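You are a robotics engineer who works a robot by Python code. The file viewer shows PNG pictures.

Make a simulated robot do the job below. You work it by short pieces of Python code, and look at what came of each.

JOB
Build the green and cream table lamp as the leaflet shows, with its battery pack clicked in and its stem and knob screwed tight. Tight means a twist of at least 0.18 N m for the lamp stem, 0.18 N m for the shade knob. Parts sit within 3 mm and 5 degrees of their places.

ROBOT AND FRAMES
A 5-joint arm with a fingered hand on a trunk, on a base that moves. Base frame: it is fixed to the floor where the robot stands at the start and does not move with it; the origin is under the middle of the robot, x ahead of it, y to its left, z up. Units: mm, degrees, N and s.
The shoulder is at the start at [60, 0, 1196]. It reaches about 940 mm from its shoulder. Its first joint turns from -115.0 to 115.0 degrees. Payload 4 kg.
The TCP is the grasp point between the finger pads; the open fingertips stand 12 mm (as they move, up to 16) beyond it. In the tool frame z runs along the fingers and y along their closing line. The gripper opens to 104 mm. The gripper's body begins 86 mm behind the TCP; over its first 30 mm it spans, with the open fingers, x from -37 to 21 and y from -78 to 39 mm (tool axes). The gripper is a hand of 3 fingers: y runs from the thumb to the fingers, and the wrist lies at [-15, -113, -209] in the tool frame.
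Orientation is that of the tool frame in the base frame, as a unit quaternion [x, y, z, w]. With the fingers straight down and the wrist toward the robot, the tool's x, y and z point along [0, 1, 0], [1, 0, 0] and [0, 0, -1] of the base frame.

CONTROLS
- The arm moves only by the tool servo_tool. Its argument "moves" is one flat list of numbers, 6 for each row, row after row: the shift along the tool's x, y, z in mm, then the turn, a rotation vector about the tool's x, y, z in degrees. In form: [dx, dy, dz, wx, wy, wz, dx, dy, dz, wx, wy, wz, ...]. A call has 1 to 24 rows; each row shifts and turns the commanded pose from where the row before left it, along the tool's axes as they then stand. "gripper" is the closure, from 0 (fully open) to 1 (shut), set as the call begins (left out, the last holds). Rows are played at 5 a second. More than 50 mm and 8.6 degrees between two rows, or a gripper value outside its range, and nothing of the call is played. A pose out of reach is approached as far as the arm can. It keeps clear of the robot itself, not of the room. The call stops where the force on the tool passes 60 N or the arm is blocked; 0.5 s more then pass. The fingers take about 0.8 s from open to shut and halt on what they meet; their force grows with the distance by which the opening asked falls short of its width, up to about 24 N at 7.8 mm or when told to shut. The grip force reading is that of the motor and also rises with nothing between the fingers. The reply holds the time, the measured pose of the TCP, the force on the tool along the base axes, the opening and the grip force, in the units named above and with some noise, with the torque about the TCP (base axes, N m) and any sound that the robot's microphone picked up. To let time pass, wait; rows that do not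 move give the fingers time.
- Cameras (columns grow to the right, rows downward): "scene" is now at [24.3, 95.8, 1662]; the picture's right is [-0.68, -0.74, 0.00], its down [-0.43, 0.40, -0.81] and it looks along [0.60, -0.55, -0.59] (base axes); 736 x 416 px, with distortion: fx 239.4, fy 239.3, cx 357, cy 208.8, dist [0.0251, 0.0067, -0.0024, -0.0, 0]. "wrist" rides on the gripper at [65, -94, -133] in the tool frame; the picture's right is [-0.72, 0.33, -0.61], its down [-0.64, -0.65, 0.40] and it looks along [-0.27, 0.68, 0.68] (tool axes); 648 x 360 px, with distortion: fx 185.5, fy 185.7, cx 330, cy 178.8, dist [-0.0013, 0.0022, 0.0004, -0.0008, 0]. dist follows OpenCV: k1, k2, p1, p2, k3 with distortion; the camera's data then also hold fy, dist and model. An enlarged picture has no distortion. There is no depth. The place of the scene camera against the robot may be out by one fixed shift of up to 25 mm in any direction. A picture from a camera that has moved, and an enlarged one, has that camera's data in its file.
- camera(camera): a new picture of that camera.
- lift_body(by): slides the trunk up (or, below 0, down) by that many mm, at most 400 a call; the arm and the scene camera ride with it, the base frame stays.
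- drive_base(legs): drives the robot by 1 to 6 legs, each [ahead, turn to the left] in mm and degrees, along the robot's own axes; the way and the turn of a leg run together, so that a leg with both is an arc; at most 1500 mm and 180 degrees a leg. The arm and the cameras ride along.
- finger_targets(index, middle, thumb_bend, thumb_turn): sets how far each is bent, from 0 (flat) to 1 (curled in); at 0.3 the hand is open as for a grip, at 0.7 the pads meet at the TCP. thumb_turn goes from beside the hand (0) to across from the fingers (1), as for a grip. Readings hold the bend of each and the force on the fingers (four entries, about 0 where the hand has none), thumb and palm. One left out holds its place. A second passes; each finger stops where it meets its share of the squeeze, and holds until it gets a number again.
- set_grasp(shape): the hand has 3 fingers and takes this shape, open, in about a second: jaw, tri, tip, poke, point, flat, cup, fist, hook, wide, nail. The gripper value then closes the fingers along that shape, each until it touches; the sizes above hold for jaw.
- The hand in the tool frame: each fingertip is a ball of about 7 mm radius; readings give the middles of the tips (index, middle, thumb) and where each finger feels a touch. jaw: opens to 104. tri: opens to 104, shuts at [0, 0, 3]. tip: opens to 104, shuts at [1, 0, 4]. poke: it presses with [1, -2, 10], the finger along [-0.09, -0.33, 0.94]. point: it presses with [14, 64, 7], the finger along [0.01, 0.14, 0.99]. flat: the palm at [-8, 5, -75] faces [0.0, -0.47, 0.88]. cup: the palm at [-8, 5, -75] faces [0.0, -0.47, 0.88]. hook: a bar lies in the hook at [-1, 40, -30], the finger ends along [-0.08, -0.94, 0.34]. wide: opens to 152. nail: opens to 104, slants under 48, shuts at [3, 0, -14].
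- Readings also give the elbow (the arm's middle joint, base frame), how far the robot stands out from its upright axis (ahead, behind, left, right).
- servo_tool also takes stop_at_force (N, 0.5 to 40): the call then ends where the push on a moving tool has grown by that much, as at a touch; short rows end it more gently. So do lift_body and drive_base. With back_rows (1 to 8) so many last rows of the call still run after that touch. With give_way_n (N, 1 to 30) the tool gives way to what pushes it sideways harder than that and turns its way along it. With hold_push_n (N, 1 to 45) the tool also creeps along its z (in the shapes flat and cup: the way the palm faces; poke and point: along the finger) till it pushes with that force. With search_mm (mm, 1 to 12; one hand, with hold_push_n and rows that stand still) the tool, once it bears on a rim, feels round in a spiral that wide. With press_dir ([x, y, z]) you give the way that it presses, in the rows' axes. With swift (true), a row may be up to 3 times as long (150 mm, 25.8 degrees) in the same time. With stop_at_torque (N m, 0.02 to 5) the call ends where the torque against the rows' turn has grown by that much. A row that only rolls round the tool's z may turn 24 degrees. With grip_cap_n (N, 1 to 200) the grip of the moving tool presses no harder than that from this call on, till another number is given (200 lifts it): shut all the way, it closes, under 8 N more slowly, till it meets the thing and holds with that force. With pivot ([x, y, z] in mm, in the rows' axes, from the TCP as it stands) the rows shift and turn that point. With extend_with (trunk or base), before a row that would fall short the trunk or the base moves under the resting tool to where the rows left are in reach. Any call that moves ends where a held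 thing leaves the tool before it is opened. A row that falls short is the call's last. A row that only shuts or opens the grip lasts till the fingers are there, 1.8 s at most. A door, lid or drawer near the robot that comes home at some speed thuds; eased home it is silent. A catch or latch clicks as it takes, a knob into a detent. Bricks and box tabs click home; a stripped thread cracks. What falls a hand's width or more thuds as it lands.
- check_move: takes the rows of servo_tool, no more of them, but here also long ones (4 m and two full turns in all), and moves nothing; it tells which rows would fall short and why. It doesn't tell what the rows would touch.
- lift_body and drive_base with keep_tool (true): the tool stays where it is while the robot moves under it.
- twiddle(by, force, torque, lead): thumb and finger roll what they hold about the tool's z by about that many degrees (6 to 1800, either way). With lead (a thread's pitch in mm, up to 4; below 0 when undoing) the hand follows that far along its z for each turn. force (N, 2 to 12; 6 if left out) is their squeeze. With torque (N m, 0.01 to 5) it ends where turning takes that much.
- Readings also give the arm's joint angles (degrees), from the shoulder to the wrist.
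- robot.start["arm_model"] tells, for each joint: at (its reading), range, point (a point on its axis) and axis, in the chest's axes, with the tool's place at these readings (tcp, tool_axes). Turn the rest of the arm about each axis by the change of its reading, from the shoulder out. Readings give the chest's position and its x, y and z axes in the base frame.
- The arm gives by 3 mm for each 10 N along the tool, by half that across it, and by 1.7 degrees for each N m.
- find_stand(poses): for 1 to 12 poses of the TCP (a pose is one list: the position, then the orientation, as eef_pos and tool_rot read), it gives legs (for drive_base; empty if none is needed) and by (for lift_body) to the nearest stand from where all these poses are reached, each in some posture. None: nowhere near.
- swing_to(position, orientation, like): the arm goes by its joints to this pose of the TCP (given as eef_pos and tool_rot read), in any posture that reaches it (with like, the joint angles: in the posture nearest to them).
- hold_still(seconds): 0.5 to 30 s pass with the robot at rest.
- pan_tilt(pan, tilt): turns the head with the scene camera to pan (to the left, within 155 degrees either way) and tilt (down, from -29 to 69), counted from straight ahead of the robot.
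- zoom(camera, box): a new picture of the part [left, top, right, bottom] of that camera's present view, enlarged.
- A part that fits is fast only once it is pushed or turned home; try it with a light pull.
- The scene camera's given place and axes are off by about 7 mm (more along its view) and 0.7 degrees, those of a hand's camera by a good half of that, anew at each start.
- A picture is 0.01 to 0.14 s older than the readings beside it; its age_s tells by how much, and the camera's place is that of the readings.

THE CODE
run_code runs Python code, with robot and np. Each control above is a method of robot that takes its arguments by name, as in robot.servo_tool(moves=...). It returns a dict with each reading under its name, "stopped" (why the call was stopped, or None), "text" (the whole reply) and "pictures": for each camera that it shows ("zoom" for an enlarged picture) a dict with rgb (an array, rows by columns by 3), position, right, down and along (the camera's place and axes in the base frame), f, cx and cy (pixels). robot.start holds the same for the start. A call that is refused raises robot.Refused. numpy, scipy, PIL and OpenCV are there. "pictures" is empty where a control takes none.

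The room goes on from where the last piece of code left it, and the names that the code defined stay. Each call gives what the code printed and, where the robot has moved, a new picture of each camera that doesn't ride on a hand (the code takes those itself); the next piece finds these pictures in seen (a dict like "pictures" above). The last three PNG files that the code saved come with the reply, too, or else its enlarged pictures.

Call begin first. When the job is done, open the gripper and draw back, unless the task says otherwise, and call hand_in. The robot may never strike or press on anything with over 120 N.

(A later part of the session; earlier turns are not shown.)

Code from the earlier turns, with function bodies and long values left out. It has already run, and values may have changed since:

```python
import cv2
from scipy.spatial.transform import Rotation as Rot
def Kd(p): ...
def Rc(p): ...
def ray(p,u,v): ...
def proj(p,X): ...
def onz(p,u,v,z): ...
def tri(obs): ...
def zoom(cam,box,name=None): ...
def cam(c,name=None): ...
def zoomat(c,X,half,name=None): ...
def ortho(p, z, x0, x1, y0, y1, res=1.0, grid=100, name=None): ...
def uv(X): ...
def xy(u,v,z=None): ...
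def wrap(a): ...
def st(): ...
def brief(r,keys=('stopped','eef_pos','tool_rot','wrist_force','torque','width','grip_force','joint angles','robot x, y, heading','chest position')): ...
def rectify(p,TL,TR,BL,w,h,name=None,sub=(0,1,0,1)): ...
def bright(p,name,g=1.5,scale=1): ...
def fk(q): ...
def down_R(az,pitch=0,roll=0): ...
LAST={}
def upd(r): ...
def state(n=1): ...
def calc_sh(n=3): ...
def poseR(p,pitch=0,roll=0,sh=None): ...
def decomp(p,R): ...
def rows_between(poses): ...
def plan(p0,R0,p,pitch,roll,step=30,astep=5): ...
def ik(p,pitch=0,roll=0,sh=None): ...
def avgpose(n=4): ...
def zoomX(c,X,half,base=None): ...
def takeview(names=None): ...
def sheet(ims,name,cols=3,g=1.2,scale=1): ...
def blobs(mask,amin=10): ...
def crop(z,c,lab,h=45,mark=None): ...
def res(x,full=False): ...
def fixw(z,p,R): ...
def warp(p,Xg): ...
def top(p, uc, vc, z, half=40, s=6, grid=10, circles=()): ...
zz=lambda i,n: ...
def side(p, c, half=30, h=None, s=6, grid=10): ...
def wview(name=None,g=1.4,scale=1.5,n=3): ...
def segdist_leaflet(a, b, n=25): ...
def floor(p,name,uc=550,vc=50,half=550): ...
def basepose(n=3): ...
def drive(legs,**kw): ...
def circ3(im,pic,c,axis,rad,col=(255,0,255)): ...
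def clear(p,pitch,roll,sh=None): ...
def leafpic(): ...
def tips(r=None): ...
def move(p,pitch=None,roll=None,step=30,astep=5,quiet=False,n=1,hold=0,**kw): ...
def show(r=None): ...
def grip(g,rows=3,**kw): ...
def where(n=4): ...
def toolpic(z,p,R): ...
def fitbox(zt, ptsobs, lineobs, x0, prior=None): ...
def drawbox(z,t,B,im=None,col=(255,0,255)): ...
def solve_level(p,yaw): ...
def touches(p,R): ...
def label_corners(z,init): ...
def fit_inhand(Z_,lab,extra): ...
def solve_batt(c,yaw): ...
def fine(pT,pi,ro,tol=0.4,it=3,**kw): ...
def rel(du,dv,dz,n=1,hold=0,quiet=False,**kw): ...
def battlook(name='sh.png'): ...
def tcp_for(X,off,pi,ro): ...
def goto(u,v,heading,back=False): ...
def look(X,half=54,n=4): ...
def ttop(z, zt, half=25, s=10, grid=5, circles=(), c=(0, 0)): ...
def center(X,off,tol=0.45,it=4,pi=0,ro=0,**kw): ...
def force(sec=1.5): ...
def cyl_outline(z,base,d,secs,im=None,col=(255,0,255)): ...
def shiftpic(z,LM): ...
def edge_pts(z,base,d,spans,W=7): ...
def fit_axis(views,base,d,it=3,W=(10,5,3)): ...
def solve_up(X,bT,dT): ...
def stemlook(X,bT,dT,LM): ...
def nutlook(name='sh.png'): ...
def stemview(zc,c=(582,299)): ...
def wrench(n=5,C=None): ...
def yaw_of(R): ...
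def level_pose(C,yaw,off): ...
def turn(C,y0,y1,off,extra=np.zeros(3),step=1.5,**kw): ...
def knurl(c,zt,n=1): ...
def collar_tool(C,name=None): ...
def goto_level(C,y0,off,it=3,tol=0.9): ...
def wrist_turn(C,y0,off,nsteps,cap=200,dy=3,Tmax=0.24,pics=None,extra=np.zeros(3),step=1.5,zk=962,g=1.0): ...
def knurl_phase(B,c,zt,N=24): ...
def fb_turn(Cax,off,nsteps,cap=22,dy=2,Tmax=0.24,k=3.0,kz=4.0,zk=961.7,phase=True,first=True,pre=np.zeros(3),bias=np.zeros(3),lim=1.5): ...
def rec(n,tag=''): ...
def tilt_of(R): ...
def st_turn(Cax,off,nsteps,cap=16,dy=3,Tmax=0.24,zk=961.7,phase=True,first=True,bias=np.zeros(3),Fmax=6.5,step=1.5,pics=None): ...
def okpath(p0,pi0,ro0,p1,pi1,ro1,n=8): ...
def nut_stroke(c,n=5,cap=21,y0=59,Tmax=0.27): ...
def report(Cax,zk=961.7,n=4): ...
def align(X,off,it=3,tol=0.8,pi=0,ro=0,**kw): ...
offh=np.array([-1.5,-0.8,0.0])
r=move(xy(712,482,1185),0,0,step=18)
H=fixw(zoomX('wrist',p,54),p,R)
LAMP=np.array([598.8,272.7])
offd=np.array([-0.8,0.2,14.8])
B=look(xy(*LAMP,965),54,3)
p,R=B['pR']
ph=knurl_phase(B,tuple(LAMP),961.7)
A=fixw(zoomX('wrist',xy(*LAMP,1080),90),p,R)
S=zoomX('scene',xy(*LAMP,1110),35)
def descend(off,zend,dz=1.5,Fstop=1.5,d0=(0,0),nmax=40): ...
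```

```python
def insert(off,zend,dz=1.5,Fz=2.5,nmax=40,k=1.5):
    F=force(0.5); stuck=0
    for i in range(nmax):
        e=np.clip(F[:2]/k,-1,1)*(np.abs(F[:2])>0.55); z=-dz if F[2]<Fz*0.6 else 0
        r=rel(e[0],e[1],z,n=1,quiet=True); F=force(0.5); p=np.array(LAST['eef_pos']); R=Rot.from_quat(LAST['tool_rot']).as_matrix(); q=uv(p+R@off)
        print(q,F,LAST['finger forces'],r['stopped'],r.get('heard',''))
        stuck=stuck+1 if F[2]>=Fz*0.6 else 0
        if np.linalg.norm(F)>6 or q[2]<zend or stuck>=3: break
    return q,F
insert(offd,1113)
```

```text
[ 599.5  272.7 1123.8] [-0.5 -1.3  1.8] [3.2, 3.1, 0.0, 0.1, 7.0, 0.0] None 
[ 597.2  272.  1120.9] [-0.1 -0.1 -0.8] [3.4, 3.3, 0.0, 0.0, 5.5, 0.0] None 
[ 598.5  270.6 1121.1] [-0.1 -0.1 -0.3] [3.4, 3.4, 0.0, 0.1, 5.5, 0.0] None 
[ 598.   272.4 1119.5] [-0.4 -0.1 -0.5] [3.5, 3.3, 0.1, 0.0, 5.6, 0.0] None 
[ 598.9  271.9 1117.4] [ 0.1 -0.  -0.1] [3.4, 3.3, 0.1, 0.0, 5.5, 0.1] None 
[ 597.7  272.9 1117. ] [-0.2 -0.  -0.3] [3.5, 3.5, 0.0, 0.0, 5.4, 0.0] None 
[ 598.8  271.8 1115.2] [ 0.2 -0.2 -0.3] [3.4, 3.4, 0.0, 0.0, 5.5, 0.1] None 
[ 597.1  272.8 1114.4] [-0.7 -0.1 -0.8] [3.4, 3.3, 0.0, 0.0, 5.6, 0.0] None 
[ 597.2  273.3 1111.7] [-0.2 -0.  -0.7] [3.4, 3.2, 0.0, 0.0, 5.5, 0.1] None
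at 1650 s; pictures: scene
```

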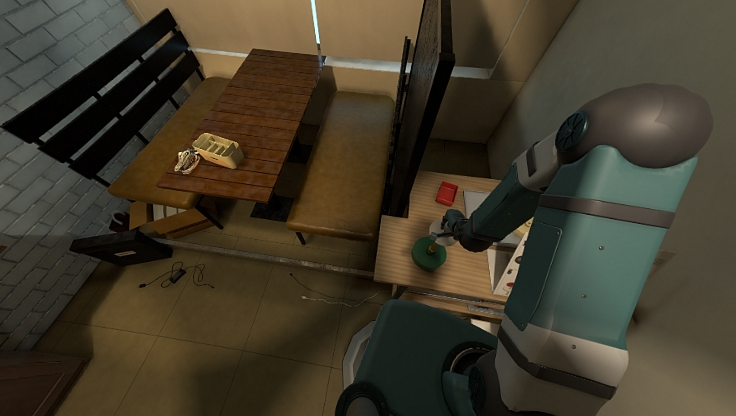

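```python
insert(offd,1081,dz=4)
insert(offd,1070,dz=1.5)
A=look(xy(*LAMP,1090),70,2); sheet([A],'sh.png',cols=1,g=1.5,scale=1.3)
```

```text
[ 597.7  272.3 1107.9] [-0.4 -0.2 -0.3] [3.5, 3.4, 0.0, 0.0, 5.3, 0.0] None 
[ 596.8  271.9 1104.3] [ 0.  -0.2  0.1] [3.5, 3.3, 0.0, 0.0, 5.3, 0.1] None 
[ 598.1  271.3 1100.8] [ 0.   0.  -0.3] [3.4, 3.4, 0.0, 0.0, 5.2, 0.0] None 
[ 599.   272.5 1095.8] [-0.1 -0.2 -0.5] [3.3, 3.4, 0.1, 0.1, 5.2, 0.1] None 
[ 597.4  271.6 1092.7] [-0.   0.1 -0.2] [3.9, 4.0, 0.0, 0.1, 5.7, 0.0] None 
[ 598.2  272.6 1088. ] [ 0.1 -0.3 -0.2] [4.3, 3.5, 0.0, 0.0, 5.5, 0.0] None 
[ 597.1  272.5 1084.5] [-0.1  0.1 -0.4] [4.0, 3.7, 0.1, 0.0, 5.5, 0.0] None 
[ 598.4  272.9 1079.7] [ 0.2 -0.2 -0.2] [3.6, 3.8, 0.0, 0.0, 5.5, 0.1] None 
[ 597.8  273.3 1078.9] [ 0.4 -0.2 -0.7] [3.5, 3.7, 0.1, 0.0, 5.0, 0.1] None 
[ 597.1  272.5 1077.1] [ 0.1 -0.4 -0.2] [3.4, 3.7, 0.0, 0.1, 5.0, 0.0] None 
[ 597.6  272.7 1075.7] [0.3 0.5 1.2] [4.0, 4.1, 0.1, 0.0, 5.7, 0.1] None 
[ 597.5  272.8 1075.6] [0.7 0.4 3. ] [4.7, 3.7, 0.0, 0.0, 6.3, 0.0] None 
[ 597.6  272.7 1075.5] [-1.3 -0.4  5.9] [5.7, 3.4, 0.0, 0.0, 8.3, 0.0] None
at 1672 s; pictures: scene, sh.png
```

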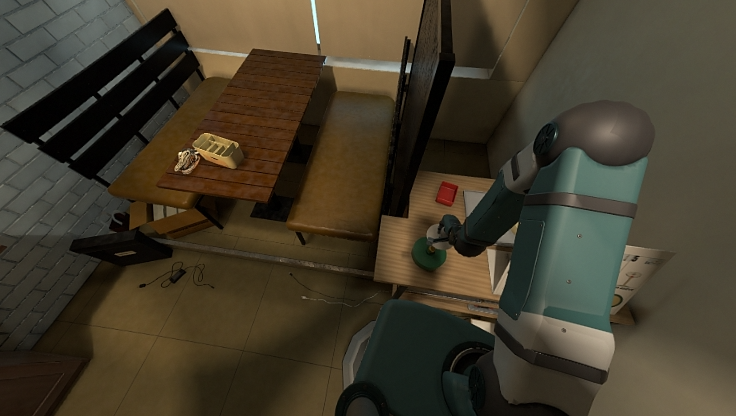

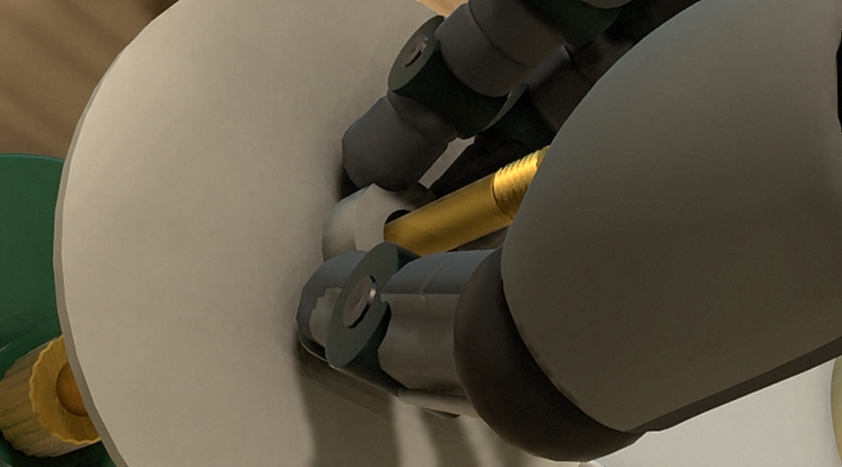

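```python
rel(0,0,2.5,n=1,quiet=True); print(force(0.5))
grip(0.62,4)
p,R=state(1)
r=move(p+[0,0,62],0,0,step=10,stop_at_force=3); assert not r['stopped']
A=look(xy(*LAMP,1090),80,3); p,R=A['pR']
S=zoomX('scene',xy(*LAMP,1080),35)
sheet([A,top(A,*LAMP,1079.6,60,3.3,10,circles=[(598.3,272.5,50)]),S,top(A,*LAMP,1088.6,20,9,5)],'sh.png',cols=2,g=1.4)
```

```text
[-0.8  0.4  0.1]
t=1675.0 stop=None uvz=[ 597.6  271.  1092.3] az/p/r=[48.6  0.   0. ] F=[0.7, -0.5, 0.3] T=[0.04, 0.04, -0.01] w=38.3 g=0.0 ff=[0.1, 0.0, 0.1, 0.1, 0.0, 0.0] {'mean force': [-0.14, 0.16, 0.01], 'stops so far': 1}
t=1679.1 stop=None uvz=[ 597.8  272.6 1153.6] az/p/r=[48.6  0.   0. ] F=[-0.1, -1.0, -0.1] T=[0.03, 0.0, 0.02] w=38.3 g=0.0 ff=[0.1, 0.0, 0.1, 0.0, 0.1, 0.0] {'stops so far': 1}
at 1681 s; pictures: scene, sh.png
```

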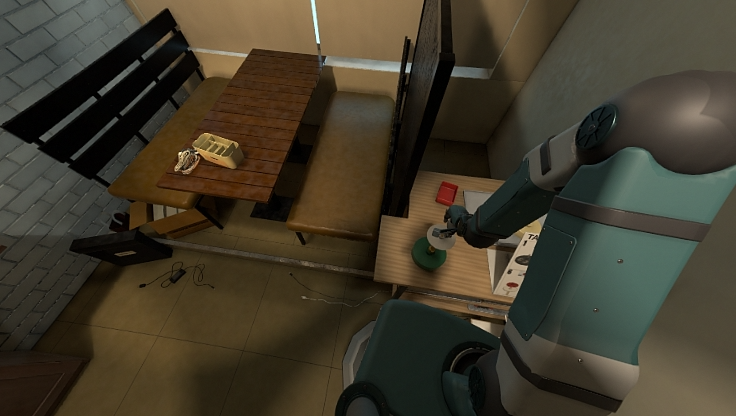

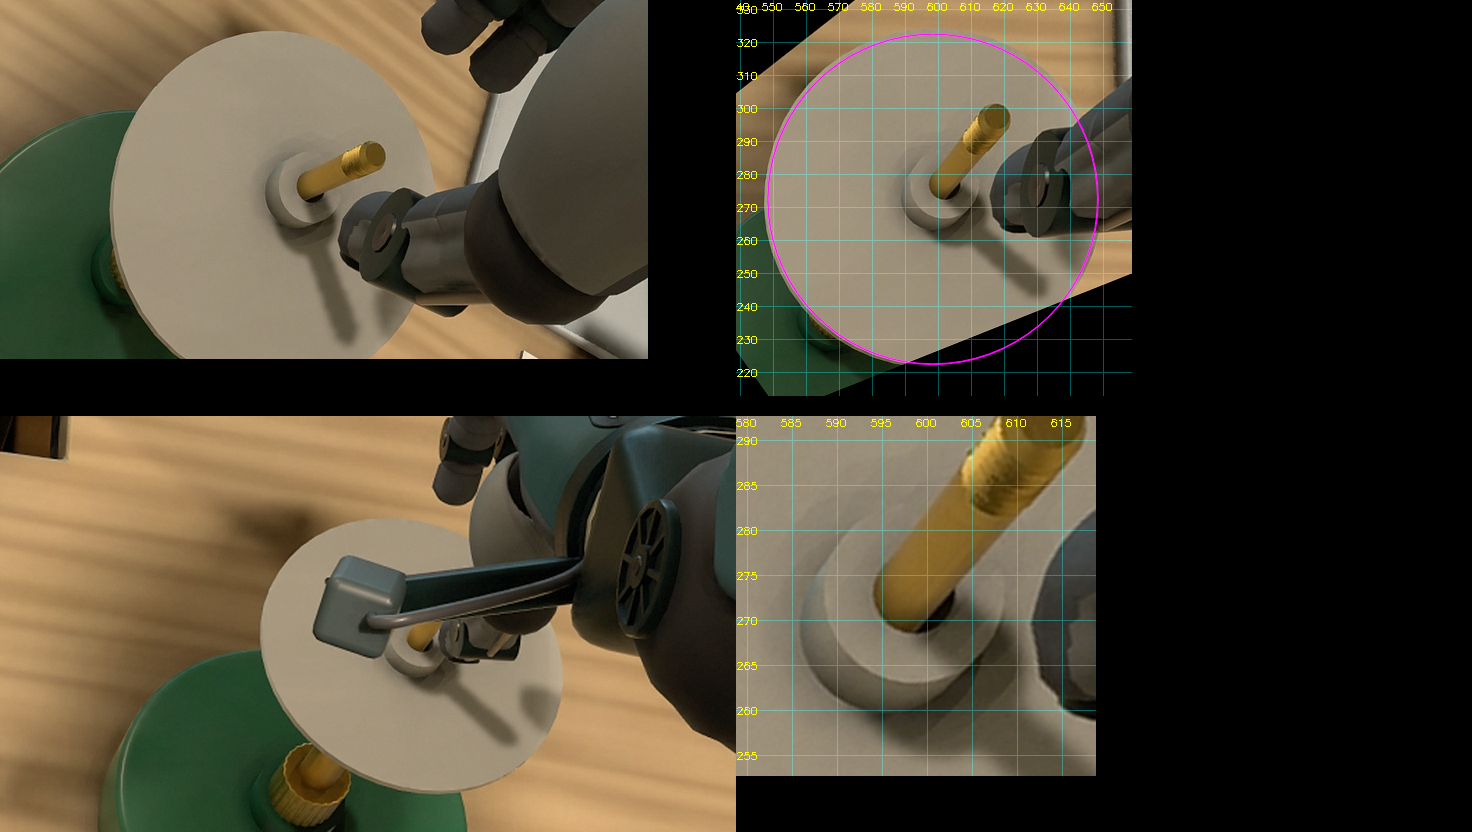

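```python
r=move(xy(652,270,1185),0,0,step=20); assert not r['stopped']
drive([[120,0]]); drive([[100,0]])
r=move(xy(900,585,1100),0,0,step=25); assert not r['stopped']
r=move(xy(947,581,1030),0,0,step=25); assert not r['stopped']
r=move(xy(947,581,950),0,0,step=20,stop_at_force=3)
A=look(xy(948.6,581.4,895),70,3); p,R=A['pR']; print(uv(p))
W=look(xy(1000,540,895),200,1)
sheet([A,top(A,948.6,581.4,899,20,9,5),W,top(A,948.6,581.4,889,60,3,10)],'sh2.png',cols=2,g=1.4,scale=1.2)
```

```text
t=1682.4 stop=None uvz=[ 651.8  269.7 1185.7] az/p/r=[41.1 -0.3  0.1] F=[0.4, 0.9, -0.1] T=[0.02, 0.0, 0.0] w=38.3 g=0.0 ff=[0.0, 0.1, 0.1, 0.0, 0.0, 0.0] {'stops so far': 1}
drive None 1.6s [ 593.8  -84.3 1468. ] 74.2 sh [ 610.2  -26.6 1468. ] {'stops so far': 1}
drive None 1.5s [ 621.2   10.7 1467.9] 74.2 sh [ 637.5   68.4 1467.9] {'stops so far': 1}
t=1692.0 stop=None uvz=[ 899.5  584.4 1101.2] az/p/r=[25.2 -0.  -0.3] F=[-0.5, 0.2, 0.4] T=[-0.02, 0.0, 0.0] w=38.3 g=0.1 ff=[0.0, 0.0, 0.0, 0.1, 0.1, 0.1] {'stops so far': 1}
t=1693.9 stop=None uvz=[ 945.9  581.5 1030.3] az/p/r=[21.   0.1  0.6] F=[-0.2, -0.5, -0.3] T=[-0.02, 0.01, -0.01] w=38.3 g=0.2 ff=[0.1, 0.0, 0.0, 0.0, 0.0, 0.1] {'stops so far': 1}
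t=1698.2 stop=None uvz=[946.8 581.5 949.1] az/p/r=[20.9 -0.1  0.1] F=[-0.4, -0.1, -0.1] T=[0.03, -0.02, 0.03] w=38.3 g=0.1 ff=[0.1, 0.0, 0.0, 0.0, 0.0, 0.0] {'stops so far': 1}
[946.7 581.6 949.2]
at 1700 s; pictures: scene, sh2.png
```

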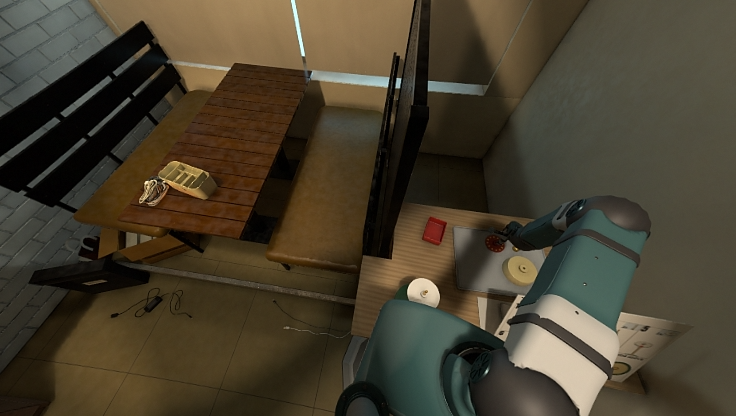

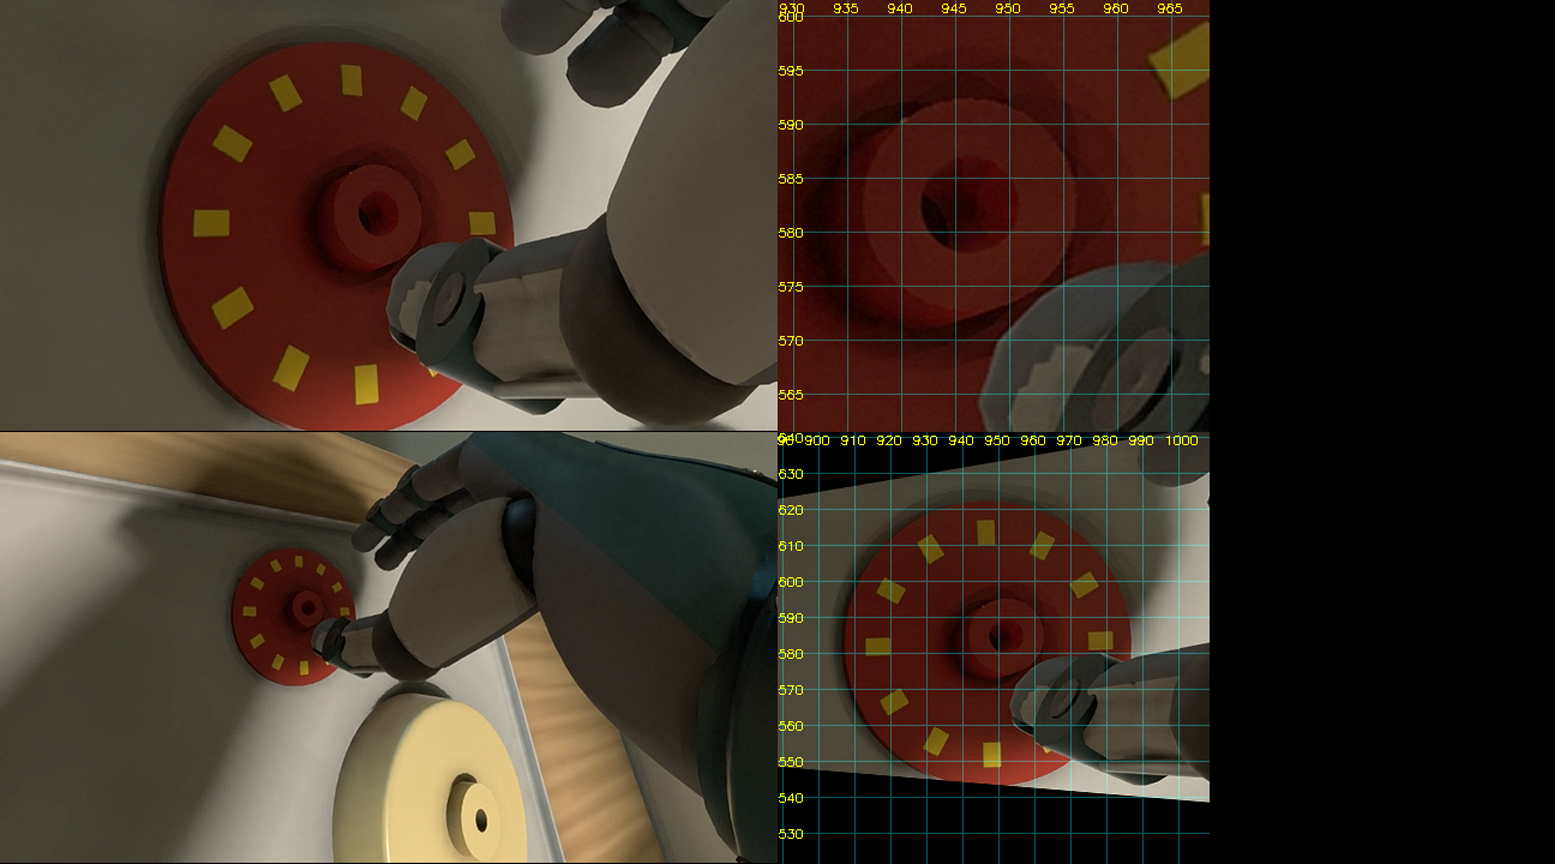

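```python
shade_im=top(W,1030,474,933,70,3,10)
grip(0.68,2)
X=(946.3,582.5)
move(tcp_for(xy(*X,912),offh,0,0),0,0,step=10,stop_at_force=3)
align(xy(*X,905),offh)
A=look(xy(*X,895),54,2); p,R=A['pR']
im1=ttop(A,(R.T@(xy(*X,899)-p))[2],22,9)
for k in range(9):
    r=rel(0,0,-1.2,n=1,quiet=True); F=force(0.5); print(LAST['eef_pos'][2],F,LAST['finger forces'])
    if F[2]>0.8 or LAST['eef_pos'][2]<898: break
r=upd(robot.servo_tool(moves=[0.]*6*9,gripper=1.0,grip_cap_n=6)); show(r); print(LAST['fingertips'],force(1))
r=rel(0,0,24,n=6); print(force(1),LAST['fingertips'],LAST.get('touch'))
A=look(xy(*X,920),75,3); p,R=A['pR']
sheet([im1,ttop(A,1.0,22,9),ttop(A,11.0,60,3.3,10,circles=[(-1,0,40)]),A,shade_im],'sh.png',cols=3,g=1.5)
```

```text
t=1701.0 stop=None uvz=[946.7 581.6 949.2] az/p/r=[21.  -0.1  0.1] F=[0.1, -0.4, -0.6] T=[0.01, 0.0, -0.03] w=34.3 g=0.0 ff=[0.1, 0.0, 0.0, 0.0, 0.0, 0.1] {'mean force': [-0.02, -0.11, -0.02], 'stops so far': 1}
t=1703.4 stop=None uvz=[947.3 583.2 912.9] az/p/r=[21.  -0.  -0.3] F=[-0.3, 0.1, 0.3] T=[-0.01, 0.04, 0.03] w=34.7 g=0.0 ff=[0.1, 0.1, 0.0, 0.1, 0.0, 0.0] {'stops so far': 1}
at [947.  585.2 905.7] [21.3 -0.1 -0. ]
904.8 [-0.3  0.1 -0.1] [0.0, 0.0, 0.1, 0.1, 0.0, 0.0]
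902.6 [ 0.2 -0.3 -0. ] [0.0, 0.1, 0.0, 0.0, 0.0, 0.0]
902.0 [-0.2  0.3 -0.2] [0.0, 0.0, 0.0, 0.0, 0.0, 0.1]
900.8 [-0.2  0.3 -0.2] [0.0, 0.1, 0.0, 0.0, 0.1, 0.0]
900.3 [ 0.1  0.2 -0.1] [0.1, 0.1, 0.1, 0.0, 0.0, 0.0]
899.7 [0.4 0.6 1.6] [0.7, 0.1, 0.0, 0.1, 1.0, 0.0]
t=1726.5 stop=None uvz=[946.7 585.2 899.7] az/p/r=[21.2  0.3 -0. ] F=[-0.1, 1.3, 1.5] T=[-0.03, 0.0, 0.01] w=11.5 g=6.0 ff=[2.6, 2.8, 0.0, 0.0, 4.4, 0.0] {'mean force': [-0.16, 0.21, 2.07], 'touch': [[0.6, 5.8, 4.1], [-9.4, 11.8, 3.7], [-2.5, -7.3, 3.8]], 'stops so far': 1}
[[6.4, 7.8, 4.0], [-12.9, 15.8, 4.2], [0.6, -11.3, 1.8]] [-0.8  0.4  1.2]
t=1729.7 stop=None uvz=[945.3 586.5 921.6] az/p/r=[21.4  0.3  0.1] F=[0.4, 0.2, -0.1] T=[0.01, 0.0, 0.01] w=12.2 g=6.3 ff=[2.3, 3.7, 0.1, 0.1, 3.8, 0.0] {'touch': [[0.8, 4.4, 2.9], [-8.1, 12.3, 3.6], [-1.7, -6.3, 3.3]], 'stops so far': 1}
[ 0.  -0.2  0. ] [[5.4, 8.3, 3.3], [-10.7, 16.3, 3.5], [0.3, -11.2, 1.7]] [[1.0, 4.3, 3.3], [-8.9, 11.9, 2.7], [-2.6, -5.8, 3.4]]
at 1732 s; pictures: scene, sh.png
```

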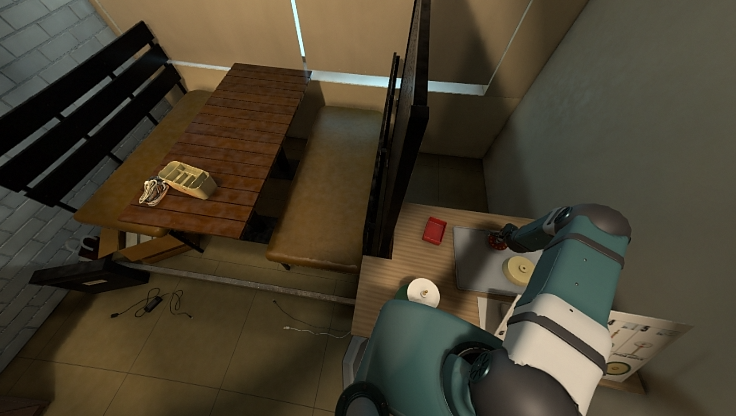

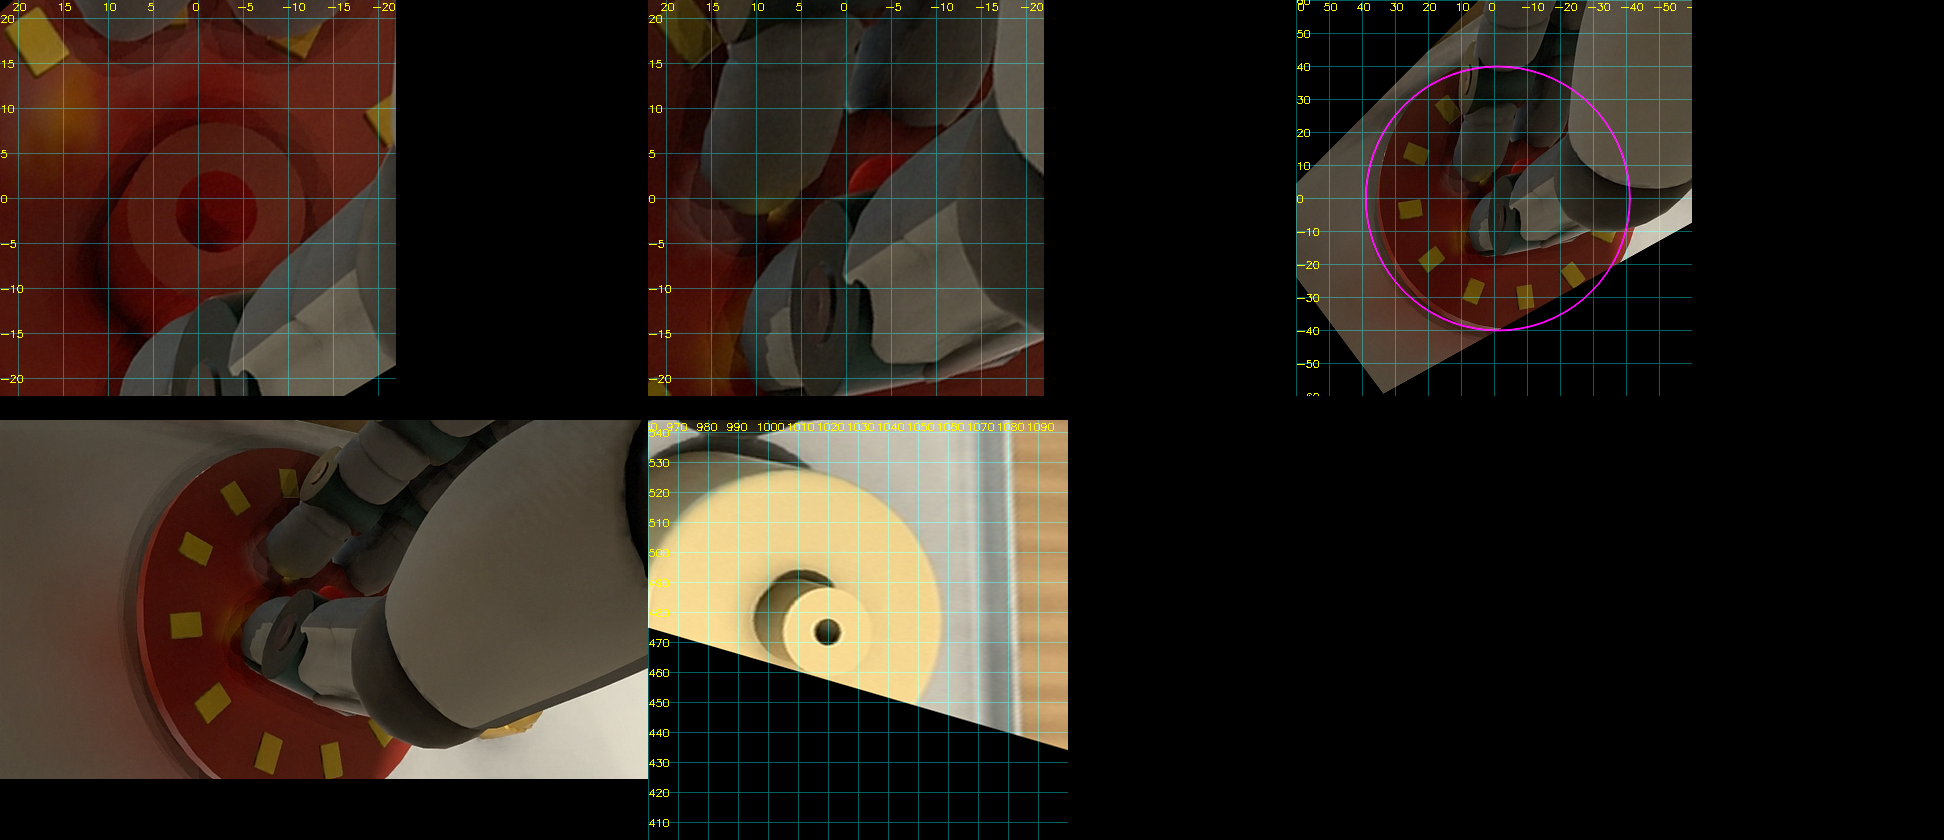

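```python
rel(0,0,-18,n=5,quiet=True)
for k in range(6):
    r=rel(0,0,-1.2,n=1,quiet=True); F=force(0.5); print(LAST['eef_pos'][2],F,LAST['fingertips'])
    if F[2]>0.6: break
grip(0.68,3); rel(0,0,5,n=1,quiet=True)
A=look(xy(*X,895),54,3); p,R=A['pR']; print(uv(p))
sheet([ttop(A,(R.T@(xy(*X,899)-p))[2],22,9),top(A,*X,899,22,9,5)],'sh.png',cols=3,g=1.7)
```

```text
903.5 [-0.3  0.1 -0. ] [[6.6, 7.8, 4.5], [-10.7, 16.3, 3.5], [-0.5, -12.5, 2.5]]
902.3 [-0.   0.3 -0.3] [[6.6, 7.8, 4.5], [-10.7, 16.3, 3.5], [-0.5, -12.5, 2.5]]
901.1 [ 0.2 -0.2 -0.2] [[6.6, 7.8, 4.5], [-10.7, 16.3, 3.5], [-0.5, -12.5, 2.5]]
901.0 [ 0.4 -0.2 -0.1] [[6.6, 7.8, 4.5], [-10.7, 16.3, 3.5], [-0.5, -12.5, 2.5]]
899.0 [ 0.1 -0.1  1.3] [[6.6, 7.8, 4.5], [-10.7, 16.3, 3.5], [-0.5, -12.5, 2.5]]
t=1743.4 stop=None uvz=[946.3 585.3 898.8] az/p/r=[21.2  0.3 -0. ] F=[0.5, 0.5, 0.6] T=[-0.03, 0.01, -0.01] w=34.2 g=0.0 ff=[0.1, 0.0, 0.0, 0.1, 0.9, 0.1] {'mean force': [0.05, -0.14, 0.65], 'touch': [None, None, [4.9, -27.6, 12.2]], 'stops so far': 1}
[945.1 586.3 902.9]
at 1746 s; pictures: scene, sh.png
```

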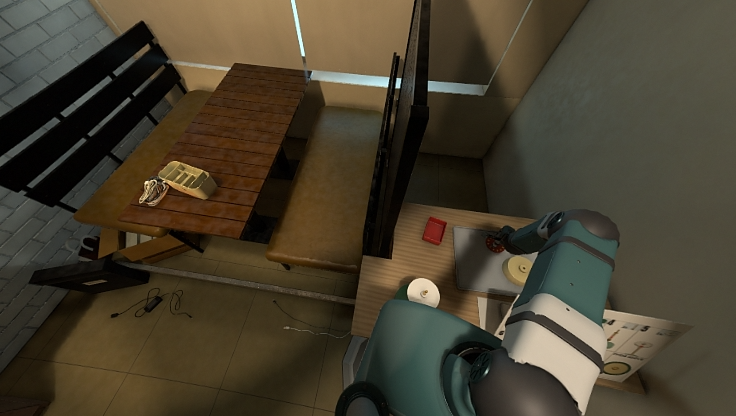

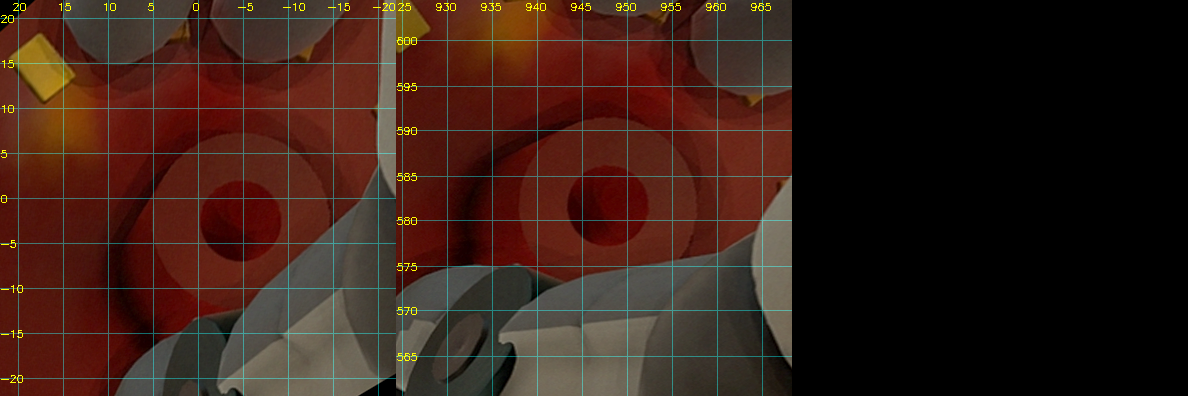

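```python
def fit_circ(im,s,radii,c0=(0,0),rng=7,arc=(0,360),w=None):
    # im: square rectified image; returns centre in image-mm (right,up) from the middle
    g=cv2.GaussianBlur(im.astype(np.float32),(0,0),1.2); n=im.shape[0]
    gx=cv2.Sobel(g,cv2.CV_32F,1,0); gy=cv2.Sobel(g,cv2.CV_32F,0,1)
    th=np.radians(np.arange(arc[0],arc[1],4)); best=(-1,0,0)
    def score(a,b):
        t=0
        for rr in radii:
            X=(n/2+(a+rr*np.cos(th))*s).astype(np.float32)[None]; Y=(n/2-(b+rr*np.sin(th))*s).astype(np.float32)[None]
            ex=cv2.remap(gx,X,Y,cv2.INTER_LINEAR)[0]; ey=cv2.remap(gy,X,Y,cv2.INTER_LINEAR)[0]
            d=np.linalg.norm(ex*np.cos(th)[:,None]-ey*np.sin(th)[:,None],axis=1); t+=np.sqrt(np.minimum(d,40)).mean()
        return t
    for a in np.arange(c0[0]-rng,c0[0]+rng,0.25):
        for b in np.arange(c0[1]-rng,c0[1]+rng,0.25):
            sc=score(a,b)
            if sc>best[0]: best=(sc,a,b)
    return best[1],best[2]
def hub_in_tool(Xw,ztop,radii=(4.5,9.9),rng=6,n=2):
    A=look(xy(*Xw,ztop),54,n); p,R=A['pR']; q=R.T@(xy(*Xw,ztop)-p); im=ttop(A,q[2],22,9,grid=100)
    a,b=fit_circ(im,9,radii,c0=(-q[0],q[1]),rng=rng); t=np.array([-a,b,q[2]])
    return t,uv(p+R@t),ttop(A,q[2],22,9,circles=[(t[0],t[1],r_) for r_ in radii]),p,R
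def centre_on(Xw,ztop,ztcp,want=(-0.3,-0.8),radii=(4.5,9.9),tol=(0.7,1.6),it=6):
    ims=[]
    for i in range(it):
        t,w,im,p,R=hub_in_tool(Xw,ztop,radii); ims.append(im); Xw=w[:2]; e=t[:2]-want; print(t.round(1),w,round(p[2],1))
        if abs(e[0])<tol[0] and abs(e[1])<tol[1] and abs(p[2]-ztcp)<1.2: break
        d=R@np.array([e[0],e[1],0])*(1 if i==0 else 0.7); d[2]=ztcp-p[2]
        move(p+d,0,0,step=3,quiet=True,stop_at_force=3)
    return Xw,ims
X,ims=centre_on((947.9,581.7),899,900.6); sheet(ims,'sh.png',cols=4,g=1.7); print(force(0.5))
```

```text
[-4.8 -2.7  3.9] [947.8 581.5 899. ] 903.0
[-0.9  0.   3. ] [948.3 581.4 899. ] 902.0
[-0.9 -0.2  1.2] [949.6 581.2 899. ] 900.2
[ 0.1 -0.2 -0.2]
at 1752 s; pictures: scene, sh.png
```

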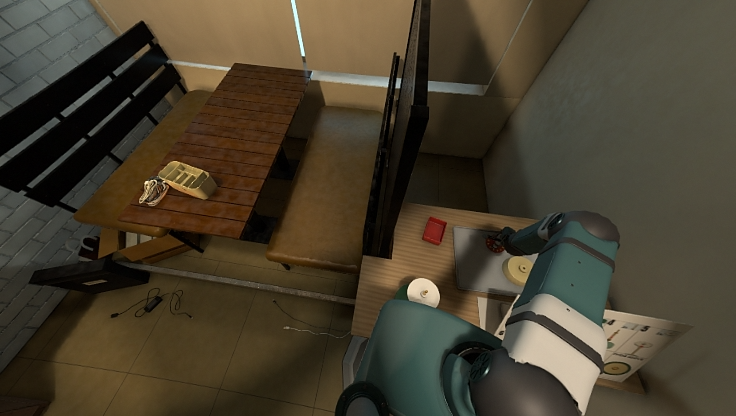

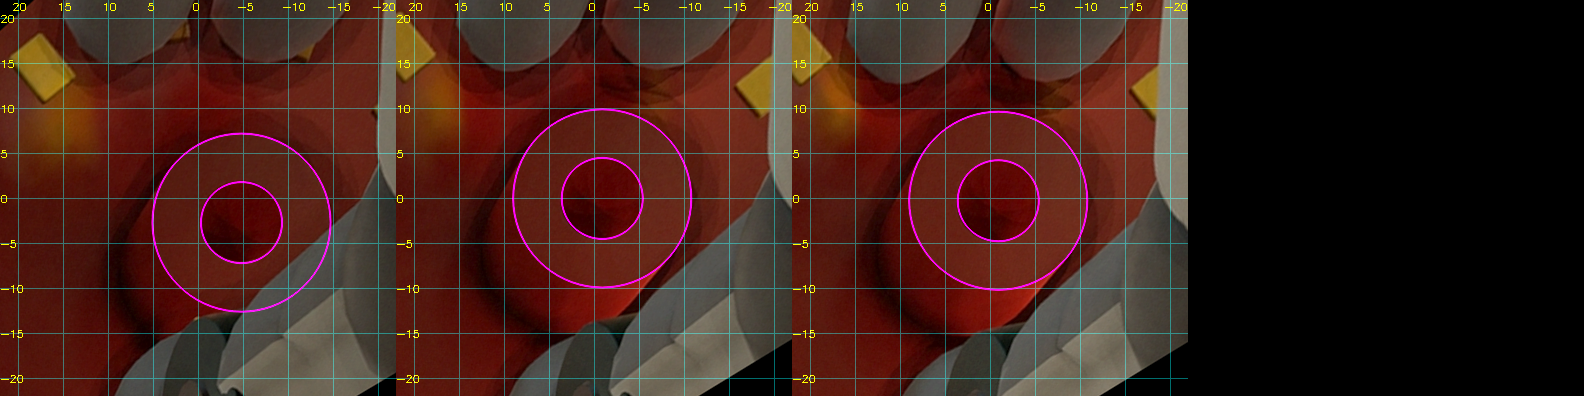

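```python
r=upd(robot.servo_tool(moves=[0.]*6*9,gripper=1.0,grip_cap_n=6)); show(r); print(LAST['fingertips'],force(1))
r=rel(0,0,24,n=6); print(force(1),LAST['fingertips'],LAST.get('touch'))
A=look(xy(*X,920),75,3); p,R=A['pR']
sheet([ttop(A,1.2,22,9),ttop(A,11.2,60,3.3,10,circles=[(-1,0,40)]),A],'sh.png',cols=3,g=1.7)
```

```text
t=1755.2 stop=None uvz=[949.1 581.8 900.5] az/p/r=[20.8  0.1  0. ] F=[1.5, -0.2, 0.8] T=[0.0, 0.0, -0.03] w=7.0 g=4.2 ff=[1.1, 2.7, 0.0, 0.1, 3.2, 0.1] {'mean force': [0.18, 0.04, 0.26], 'touch': [[1.0, -0.6, 3.9], [-9.1, 8.2, 3.7], [-3.7, -10.4, 3.8]], 'stops so far': 1}
[[5.8, 1.2, 3.8], [-11.4, 13.3, 3.9], [-0.4, -15.7, 3.1]] [-0.2  0.   0.6]
t=1758.1 stop=stopped in row 5: the held thing left the tool; the commanded pose is now the measured one uvz=[948.1 581.8 913.3] az/p/r=[20.9  0.1  0.1] F=[-0.2, 0.8, 0.1] T=[0.01, 0.01, 0.02] w=0.0 g=3.7 ff=[0.0, 0.0, 0.1, 0.0, 0.0, 0.0] {'stops so far': 1, 'stopped in row 5': 'the held thing left the tool; the commanded pose is now the measured one'}
[-0.3  0.2  0. ] [[5.9, 2.6, 4.0], [-10.9, 1.8, 3.7], [-0.1, -6.2, 2.2]] None
at 1761 s; pictures: scene, sh.png
```

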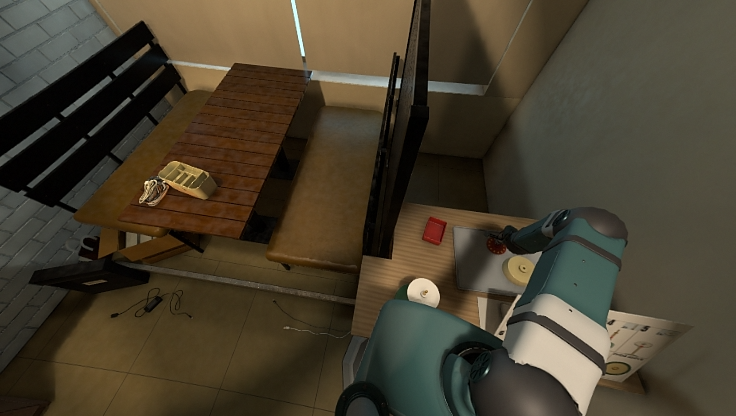

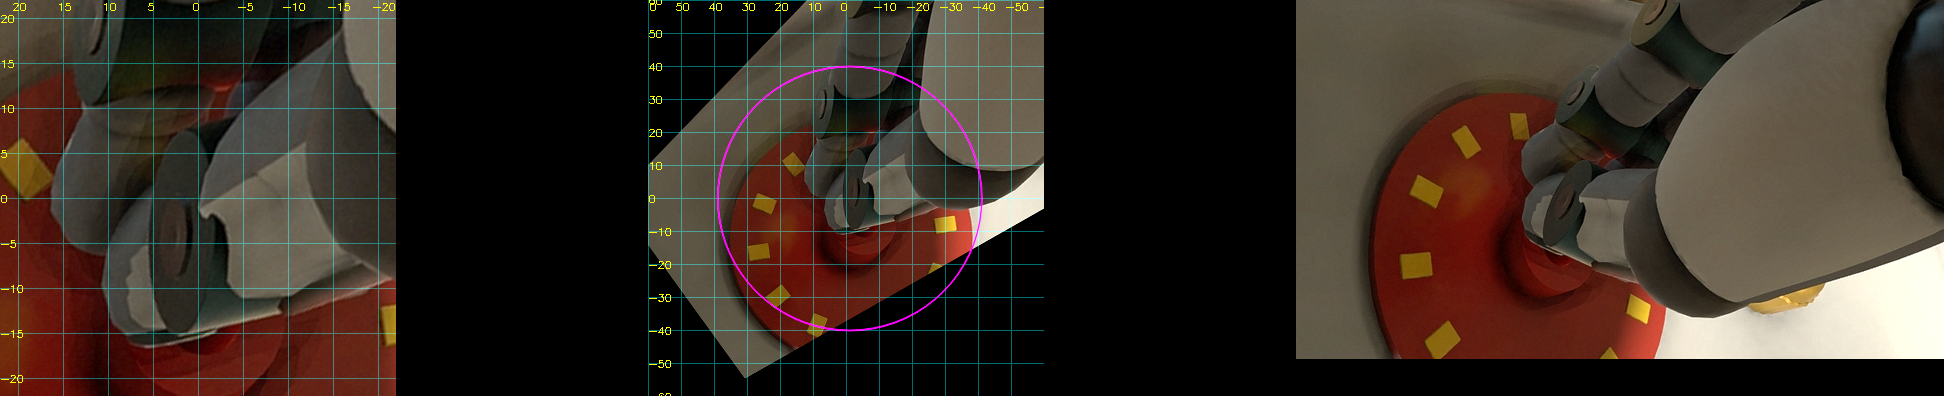

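```python
grip(0.6,3)
t,w,im,p,R=hub_in_tool((954,574),899,rng=10); print(t,w)
A=look(xy(954,574,895),70,1)
sheet([im,top(A,954,574,899,25,8,5),A],'sh.png',cols=3,g=1.7)
```

```text
t=1762.2 stop=None uvz=[948.1 581.6 913.3] az/p/r=[20.9  0.1  0.1] F=[-0.1, -0.3, 0.6] T=[0.02, 0.03, 0.0] w=40.8 g=0.1 ff=[0.0, 0.0, 0.0, 0.1, 0.1, 0.0] {'mean force': [-0.04, -0.03, 0.04], 'stops so far': 1}
[-6.9 -5.5 14.3] [950.9 573.3 899. ]
at 1764 s; pictures: scene, sh.png
```

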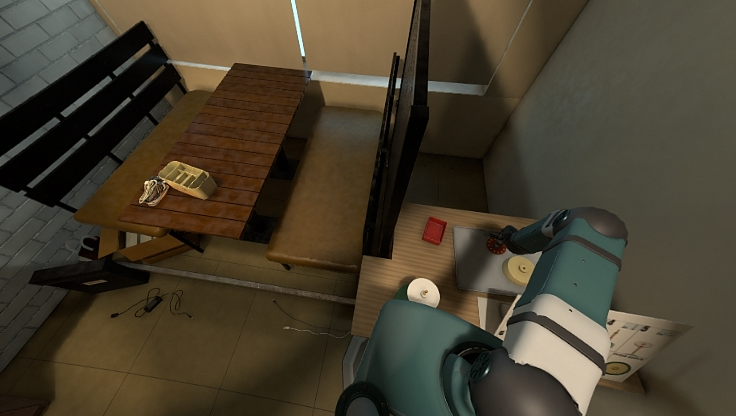

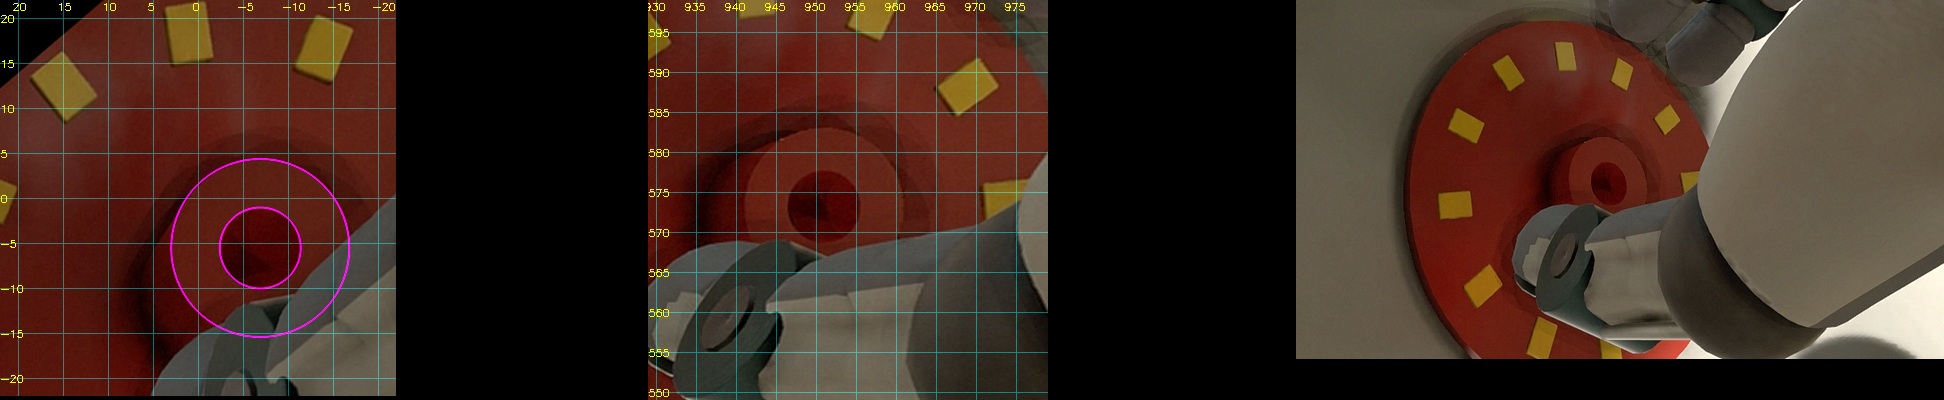

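```python
grip(0.68,2)
move(tcp_for(xy(950.9,573.3,910),np.array([0.3,-0.8,0]),0,0),0,0,step=4,stop_at_force=3,quiet=True)
X,ims=centre_on((950.9,573.3),899,900.6,want=(0.3,-0.8))
for k in range(5):
    r=rel(0,0,-0.8,n=1,quiet=True); F=force(0.5); print(LAST['eef_pos'][2],F,LAST['finger forces'])
    if F[2]>1.2 or LAST['eef_pos'][2]<898: break
t,w,im,p,R=hub_in_tool(X,899); print(t)
for g_ in [0.82,0.86,0.90]:
    r=upd(robot.servo_tool(moves=[0.]*6*4,gripper=g_,grip_cap_n=9)); print(g_,r['width'],r['finger forces'],r['fingertips'],r.get('touch'),r['mean force'])
A=look(xy(*X,900),60,1); sheet([im,ttop(A,0.8,22,9)],'sh.png',cols=3,g=1.7)
```

```text
t=1765.0 stop=None uvz=[948.1 581.6 913.3] az/p/r=[20.9  0.1  0.1] F=[0.4, -0.1, -0.9] T=[0.03, -0.04, 0.02] w=31.7 g=0.1 ff=[0.0, 0.1, 0.1, 0.0, 0.1, 0.1] {'mean force': [-0.15, -0.07, 0.23], 'stops so far': 1}
[ 0.8 -1.9  9.1] [949.5 572.1 899. ] 908.0
[ 0.3 -0.3  2.1] [949.9 573.1 899. ] 901.1
901.7 [-0.1  0.1 -0.2] [0.1, 0.1, 0.0, 0.0, 0.0, 0.1]
899.9 [ 0.1 -0.2  0.1] [0.0, 0.1, 0.0, 0.0, 0.0, 0.0]
899.9 [-0.2 -0.2  0.1] [0.1, 0.1, 0.0, 0.1, 0.0, 0.0]
898.7 [-0.2  0.   0.7] [0.3, 0.1, 0.0, 0.0, 0.5, 0.0]
899.1 [-0.1 -0.2  2.8] [0.0, 0.0, 0.1, 0.0, 3.9, 0.0]
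[ 0.2 -0.5 -0.2]
0.82 20.7 [2.4, 2.3, 0.1, 0.0, 3.9, 0.1] [[6.4, 13.0, 2.8], [-11.2, 13.5, 3.2], [0.6, -13.7, 1.7]] [[4.5, 9.2, 4.7], [-8.1, 10.3, 5.2], [-2.1, -9.0, 1.9]] [0.18, 0.17, 2.36]
0.86 15.2 [2.0, 3.1, 0.1, 0.0, 5.0, 0.1] [[6.0, 12.1, 2.8], [-11.6, 13.1, 3.8], [0.1, -15.6, 1.6]] [[2.7, 8.5, 3.4], [-8.4, 7.7, 5.1], [-1.3, -11.6, 5.2]] [0.34, 0.41, 2.15]
0.9 13.6 [3.6, 4.6, 0.0, 0.1, 9.0, 0.1] [[6.8, 11.0, 3.9], [-11.6, 13.1, 3.8], [0.7, -13.8, 2.1]] [[2.1, 8.3, 3.8], [-8.3, 7.8, 3.5], [-0.7, -11.4, 4.1]] [0.18, 0.57, 2.45]
at 1783 s; pictures: scene, sh.png
```

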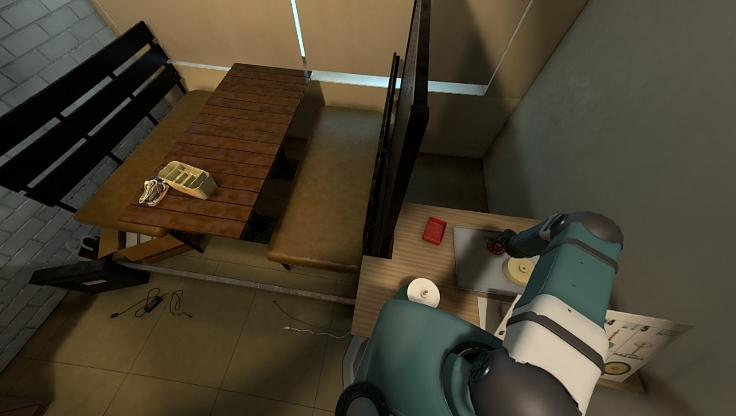

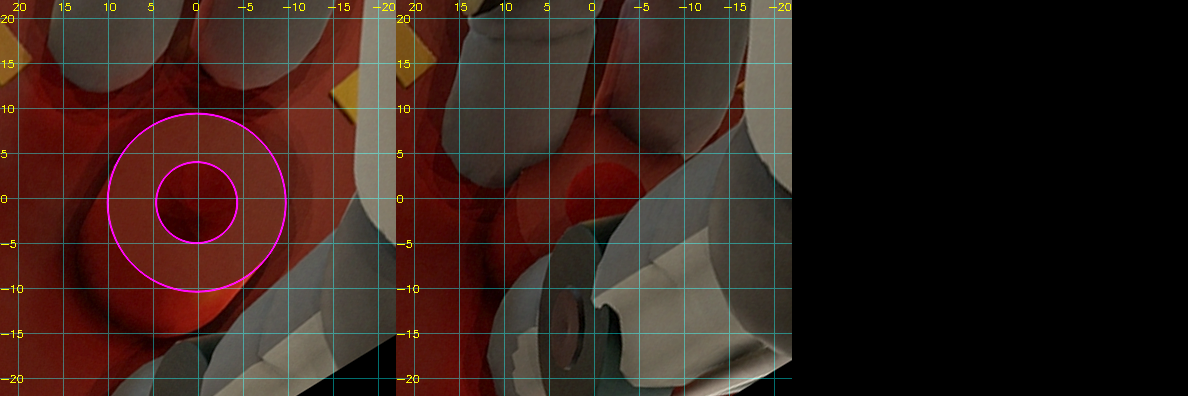

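```python
r=rel(0,0,24,n=6); print(force(2),LAST['fingertips'],LAST.get('touch'))
A=look(xy(*X,920),75,3); p,R=A['pR']; print(LAST['fingertips'],LAST['finger forces'])
sheet([ttop(A,0.2,22,9),ttop(A,10.2,60,3.3,10,circles=[(-1.3,-0.8,40)]),A],'sh.png',cols=3,g=1.7)
```

```text
t=1784.6 stop=None uvz=[951.8 573.1 922.6] az/p/r=[20.2  0.1 -0.1] F=[-0.7, -0.2, -0.6] T=[-0.02, 0.01, -0.01] w=13.5 g=6.3 ff=[2.8, 3.5, 0.1, 0.0, 4.7, 0.0] {'touch': [[2.0, 7.2, 4.5], [-8.6, 7.9, 3.7], [-1.9, -10.2, 3.2]], 'stops so far': 1}
[ 0.1  0.1 -0.1] [[6.8, 10.5, 2.7], [-11.2, 12.4, 4.3], [0.3, -15.0, 1.8]] [[2.0, 6.9, 3.5], [-9.3, 7.5, 4.0], [-2.4, -10.3, 3.1]]
[[6.8, 10.5, 2.7], [-11.6, 11.8, 2.6], [0.9, -14.7, 2.3]] [2.0, 4.2, 0.0, 0.0, 5.0, 0.0]
at 1788 s; pictures: scene, sh.png
```

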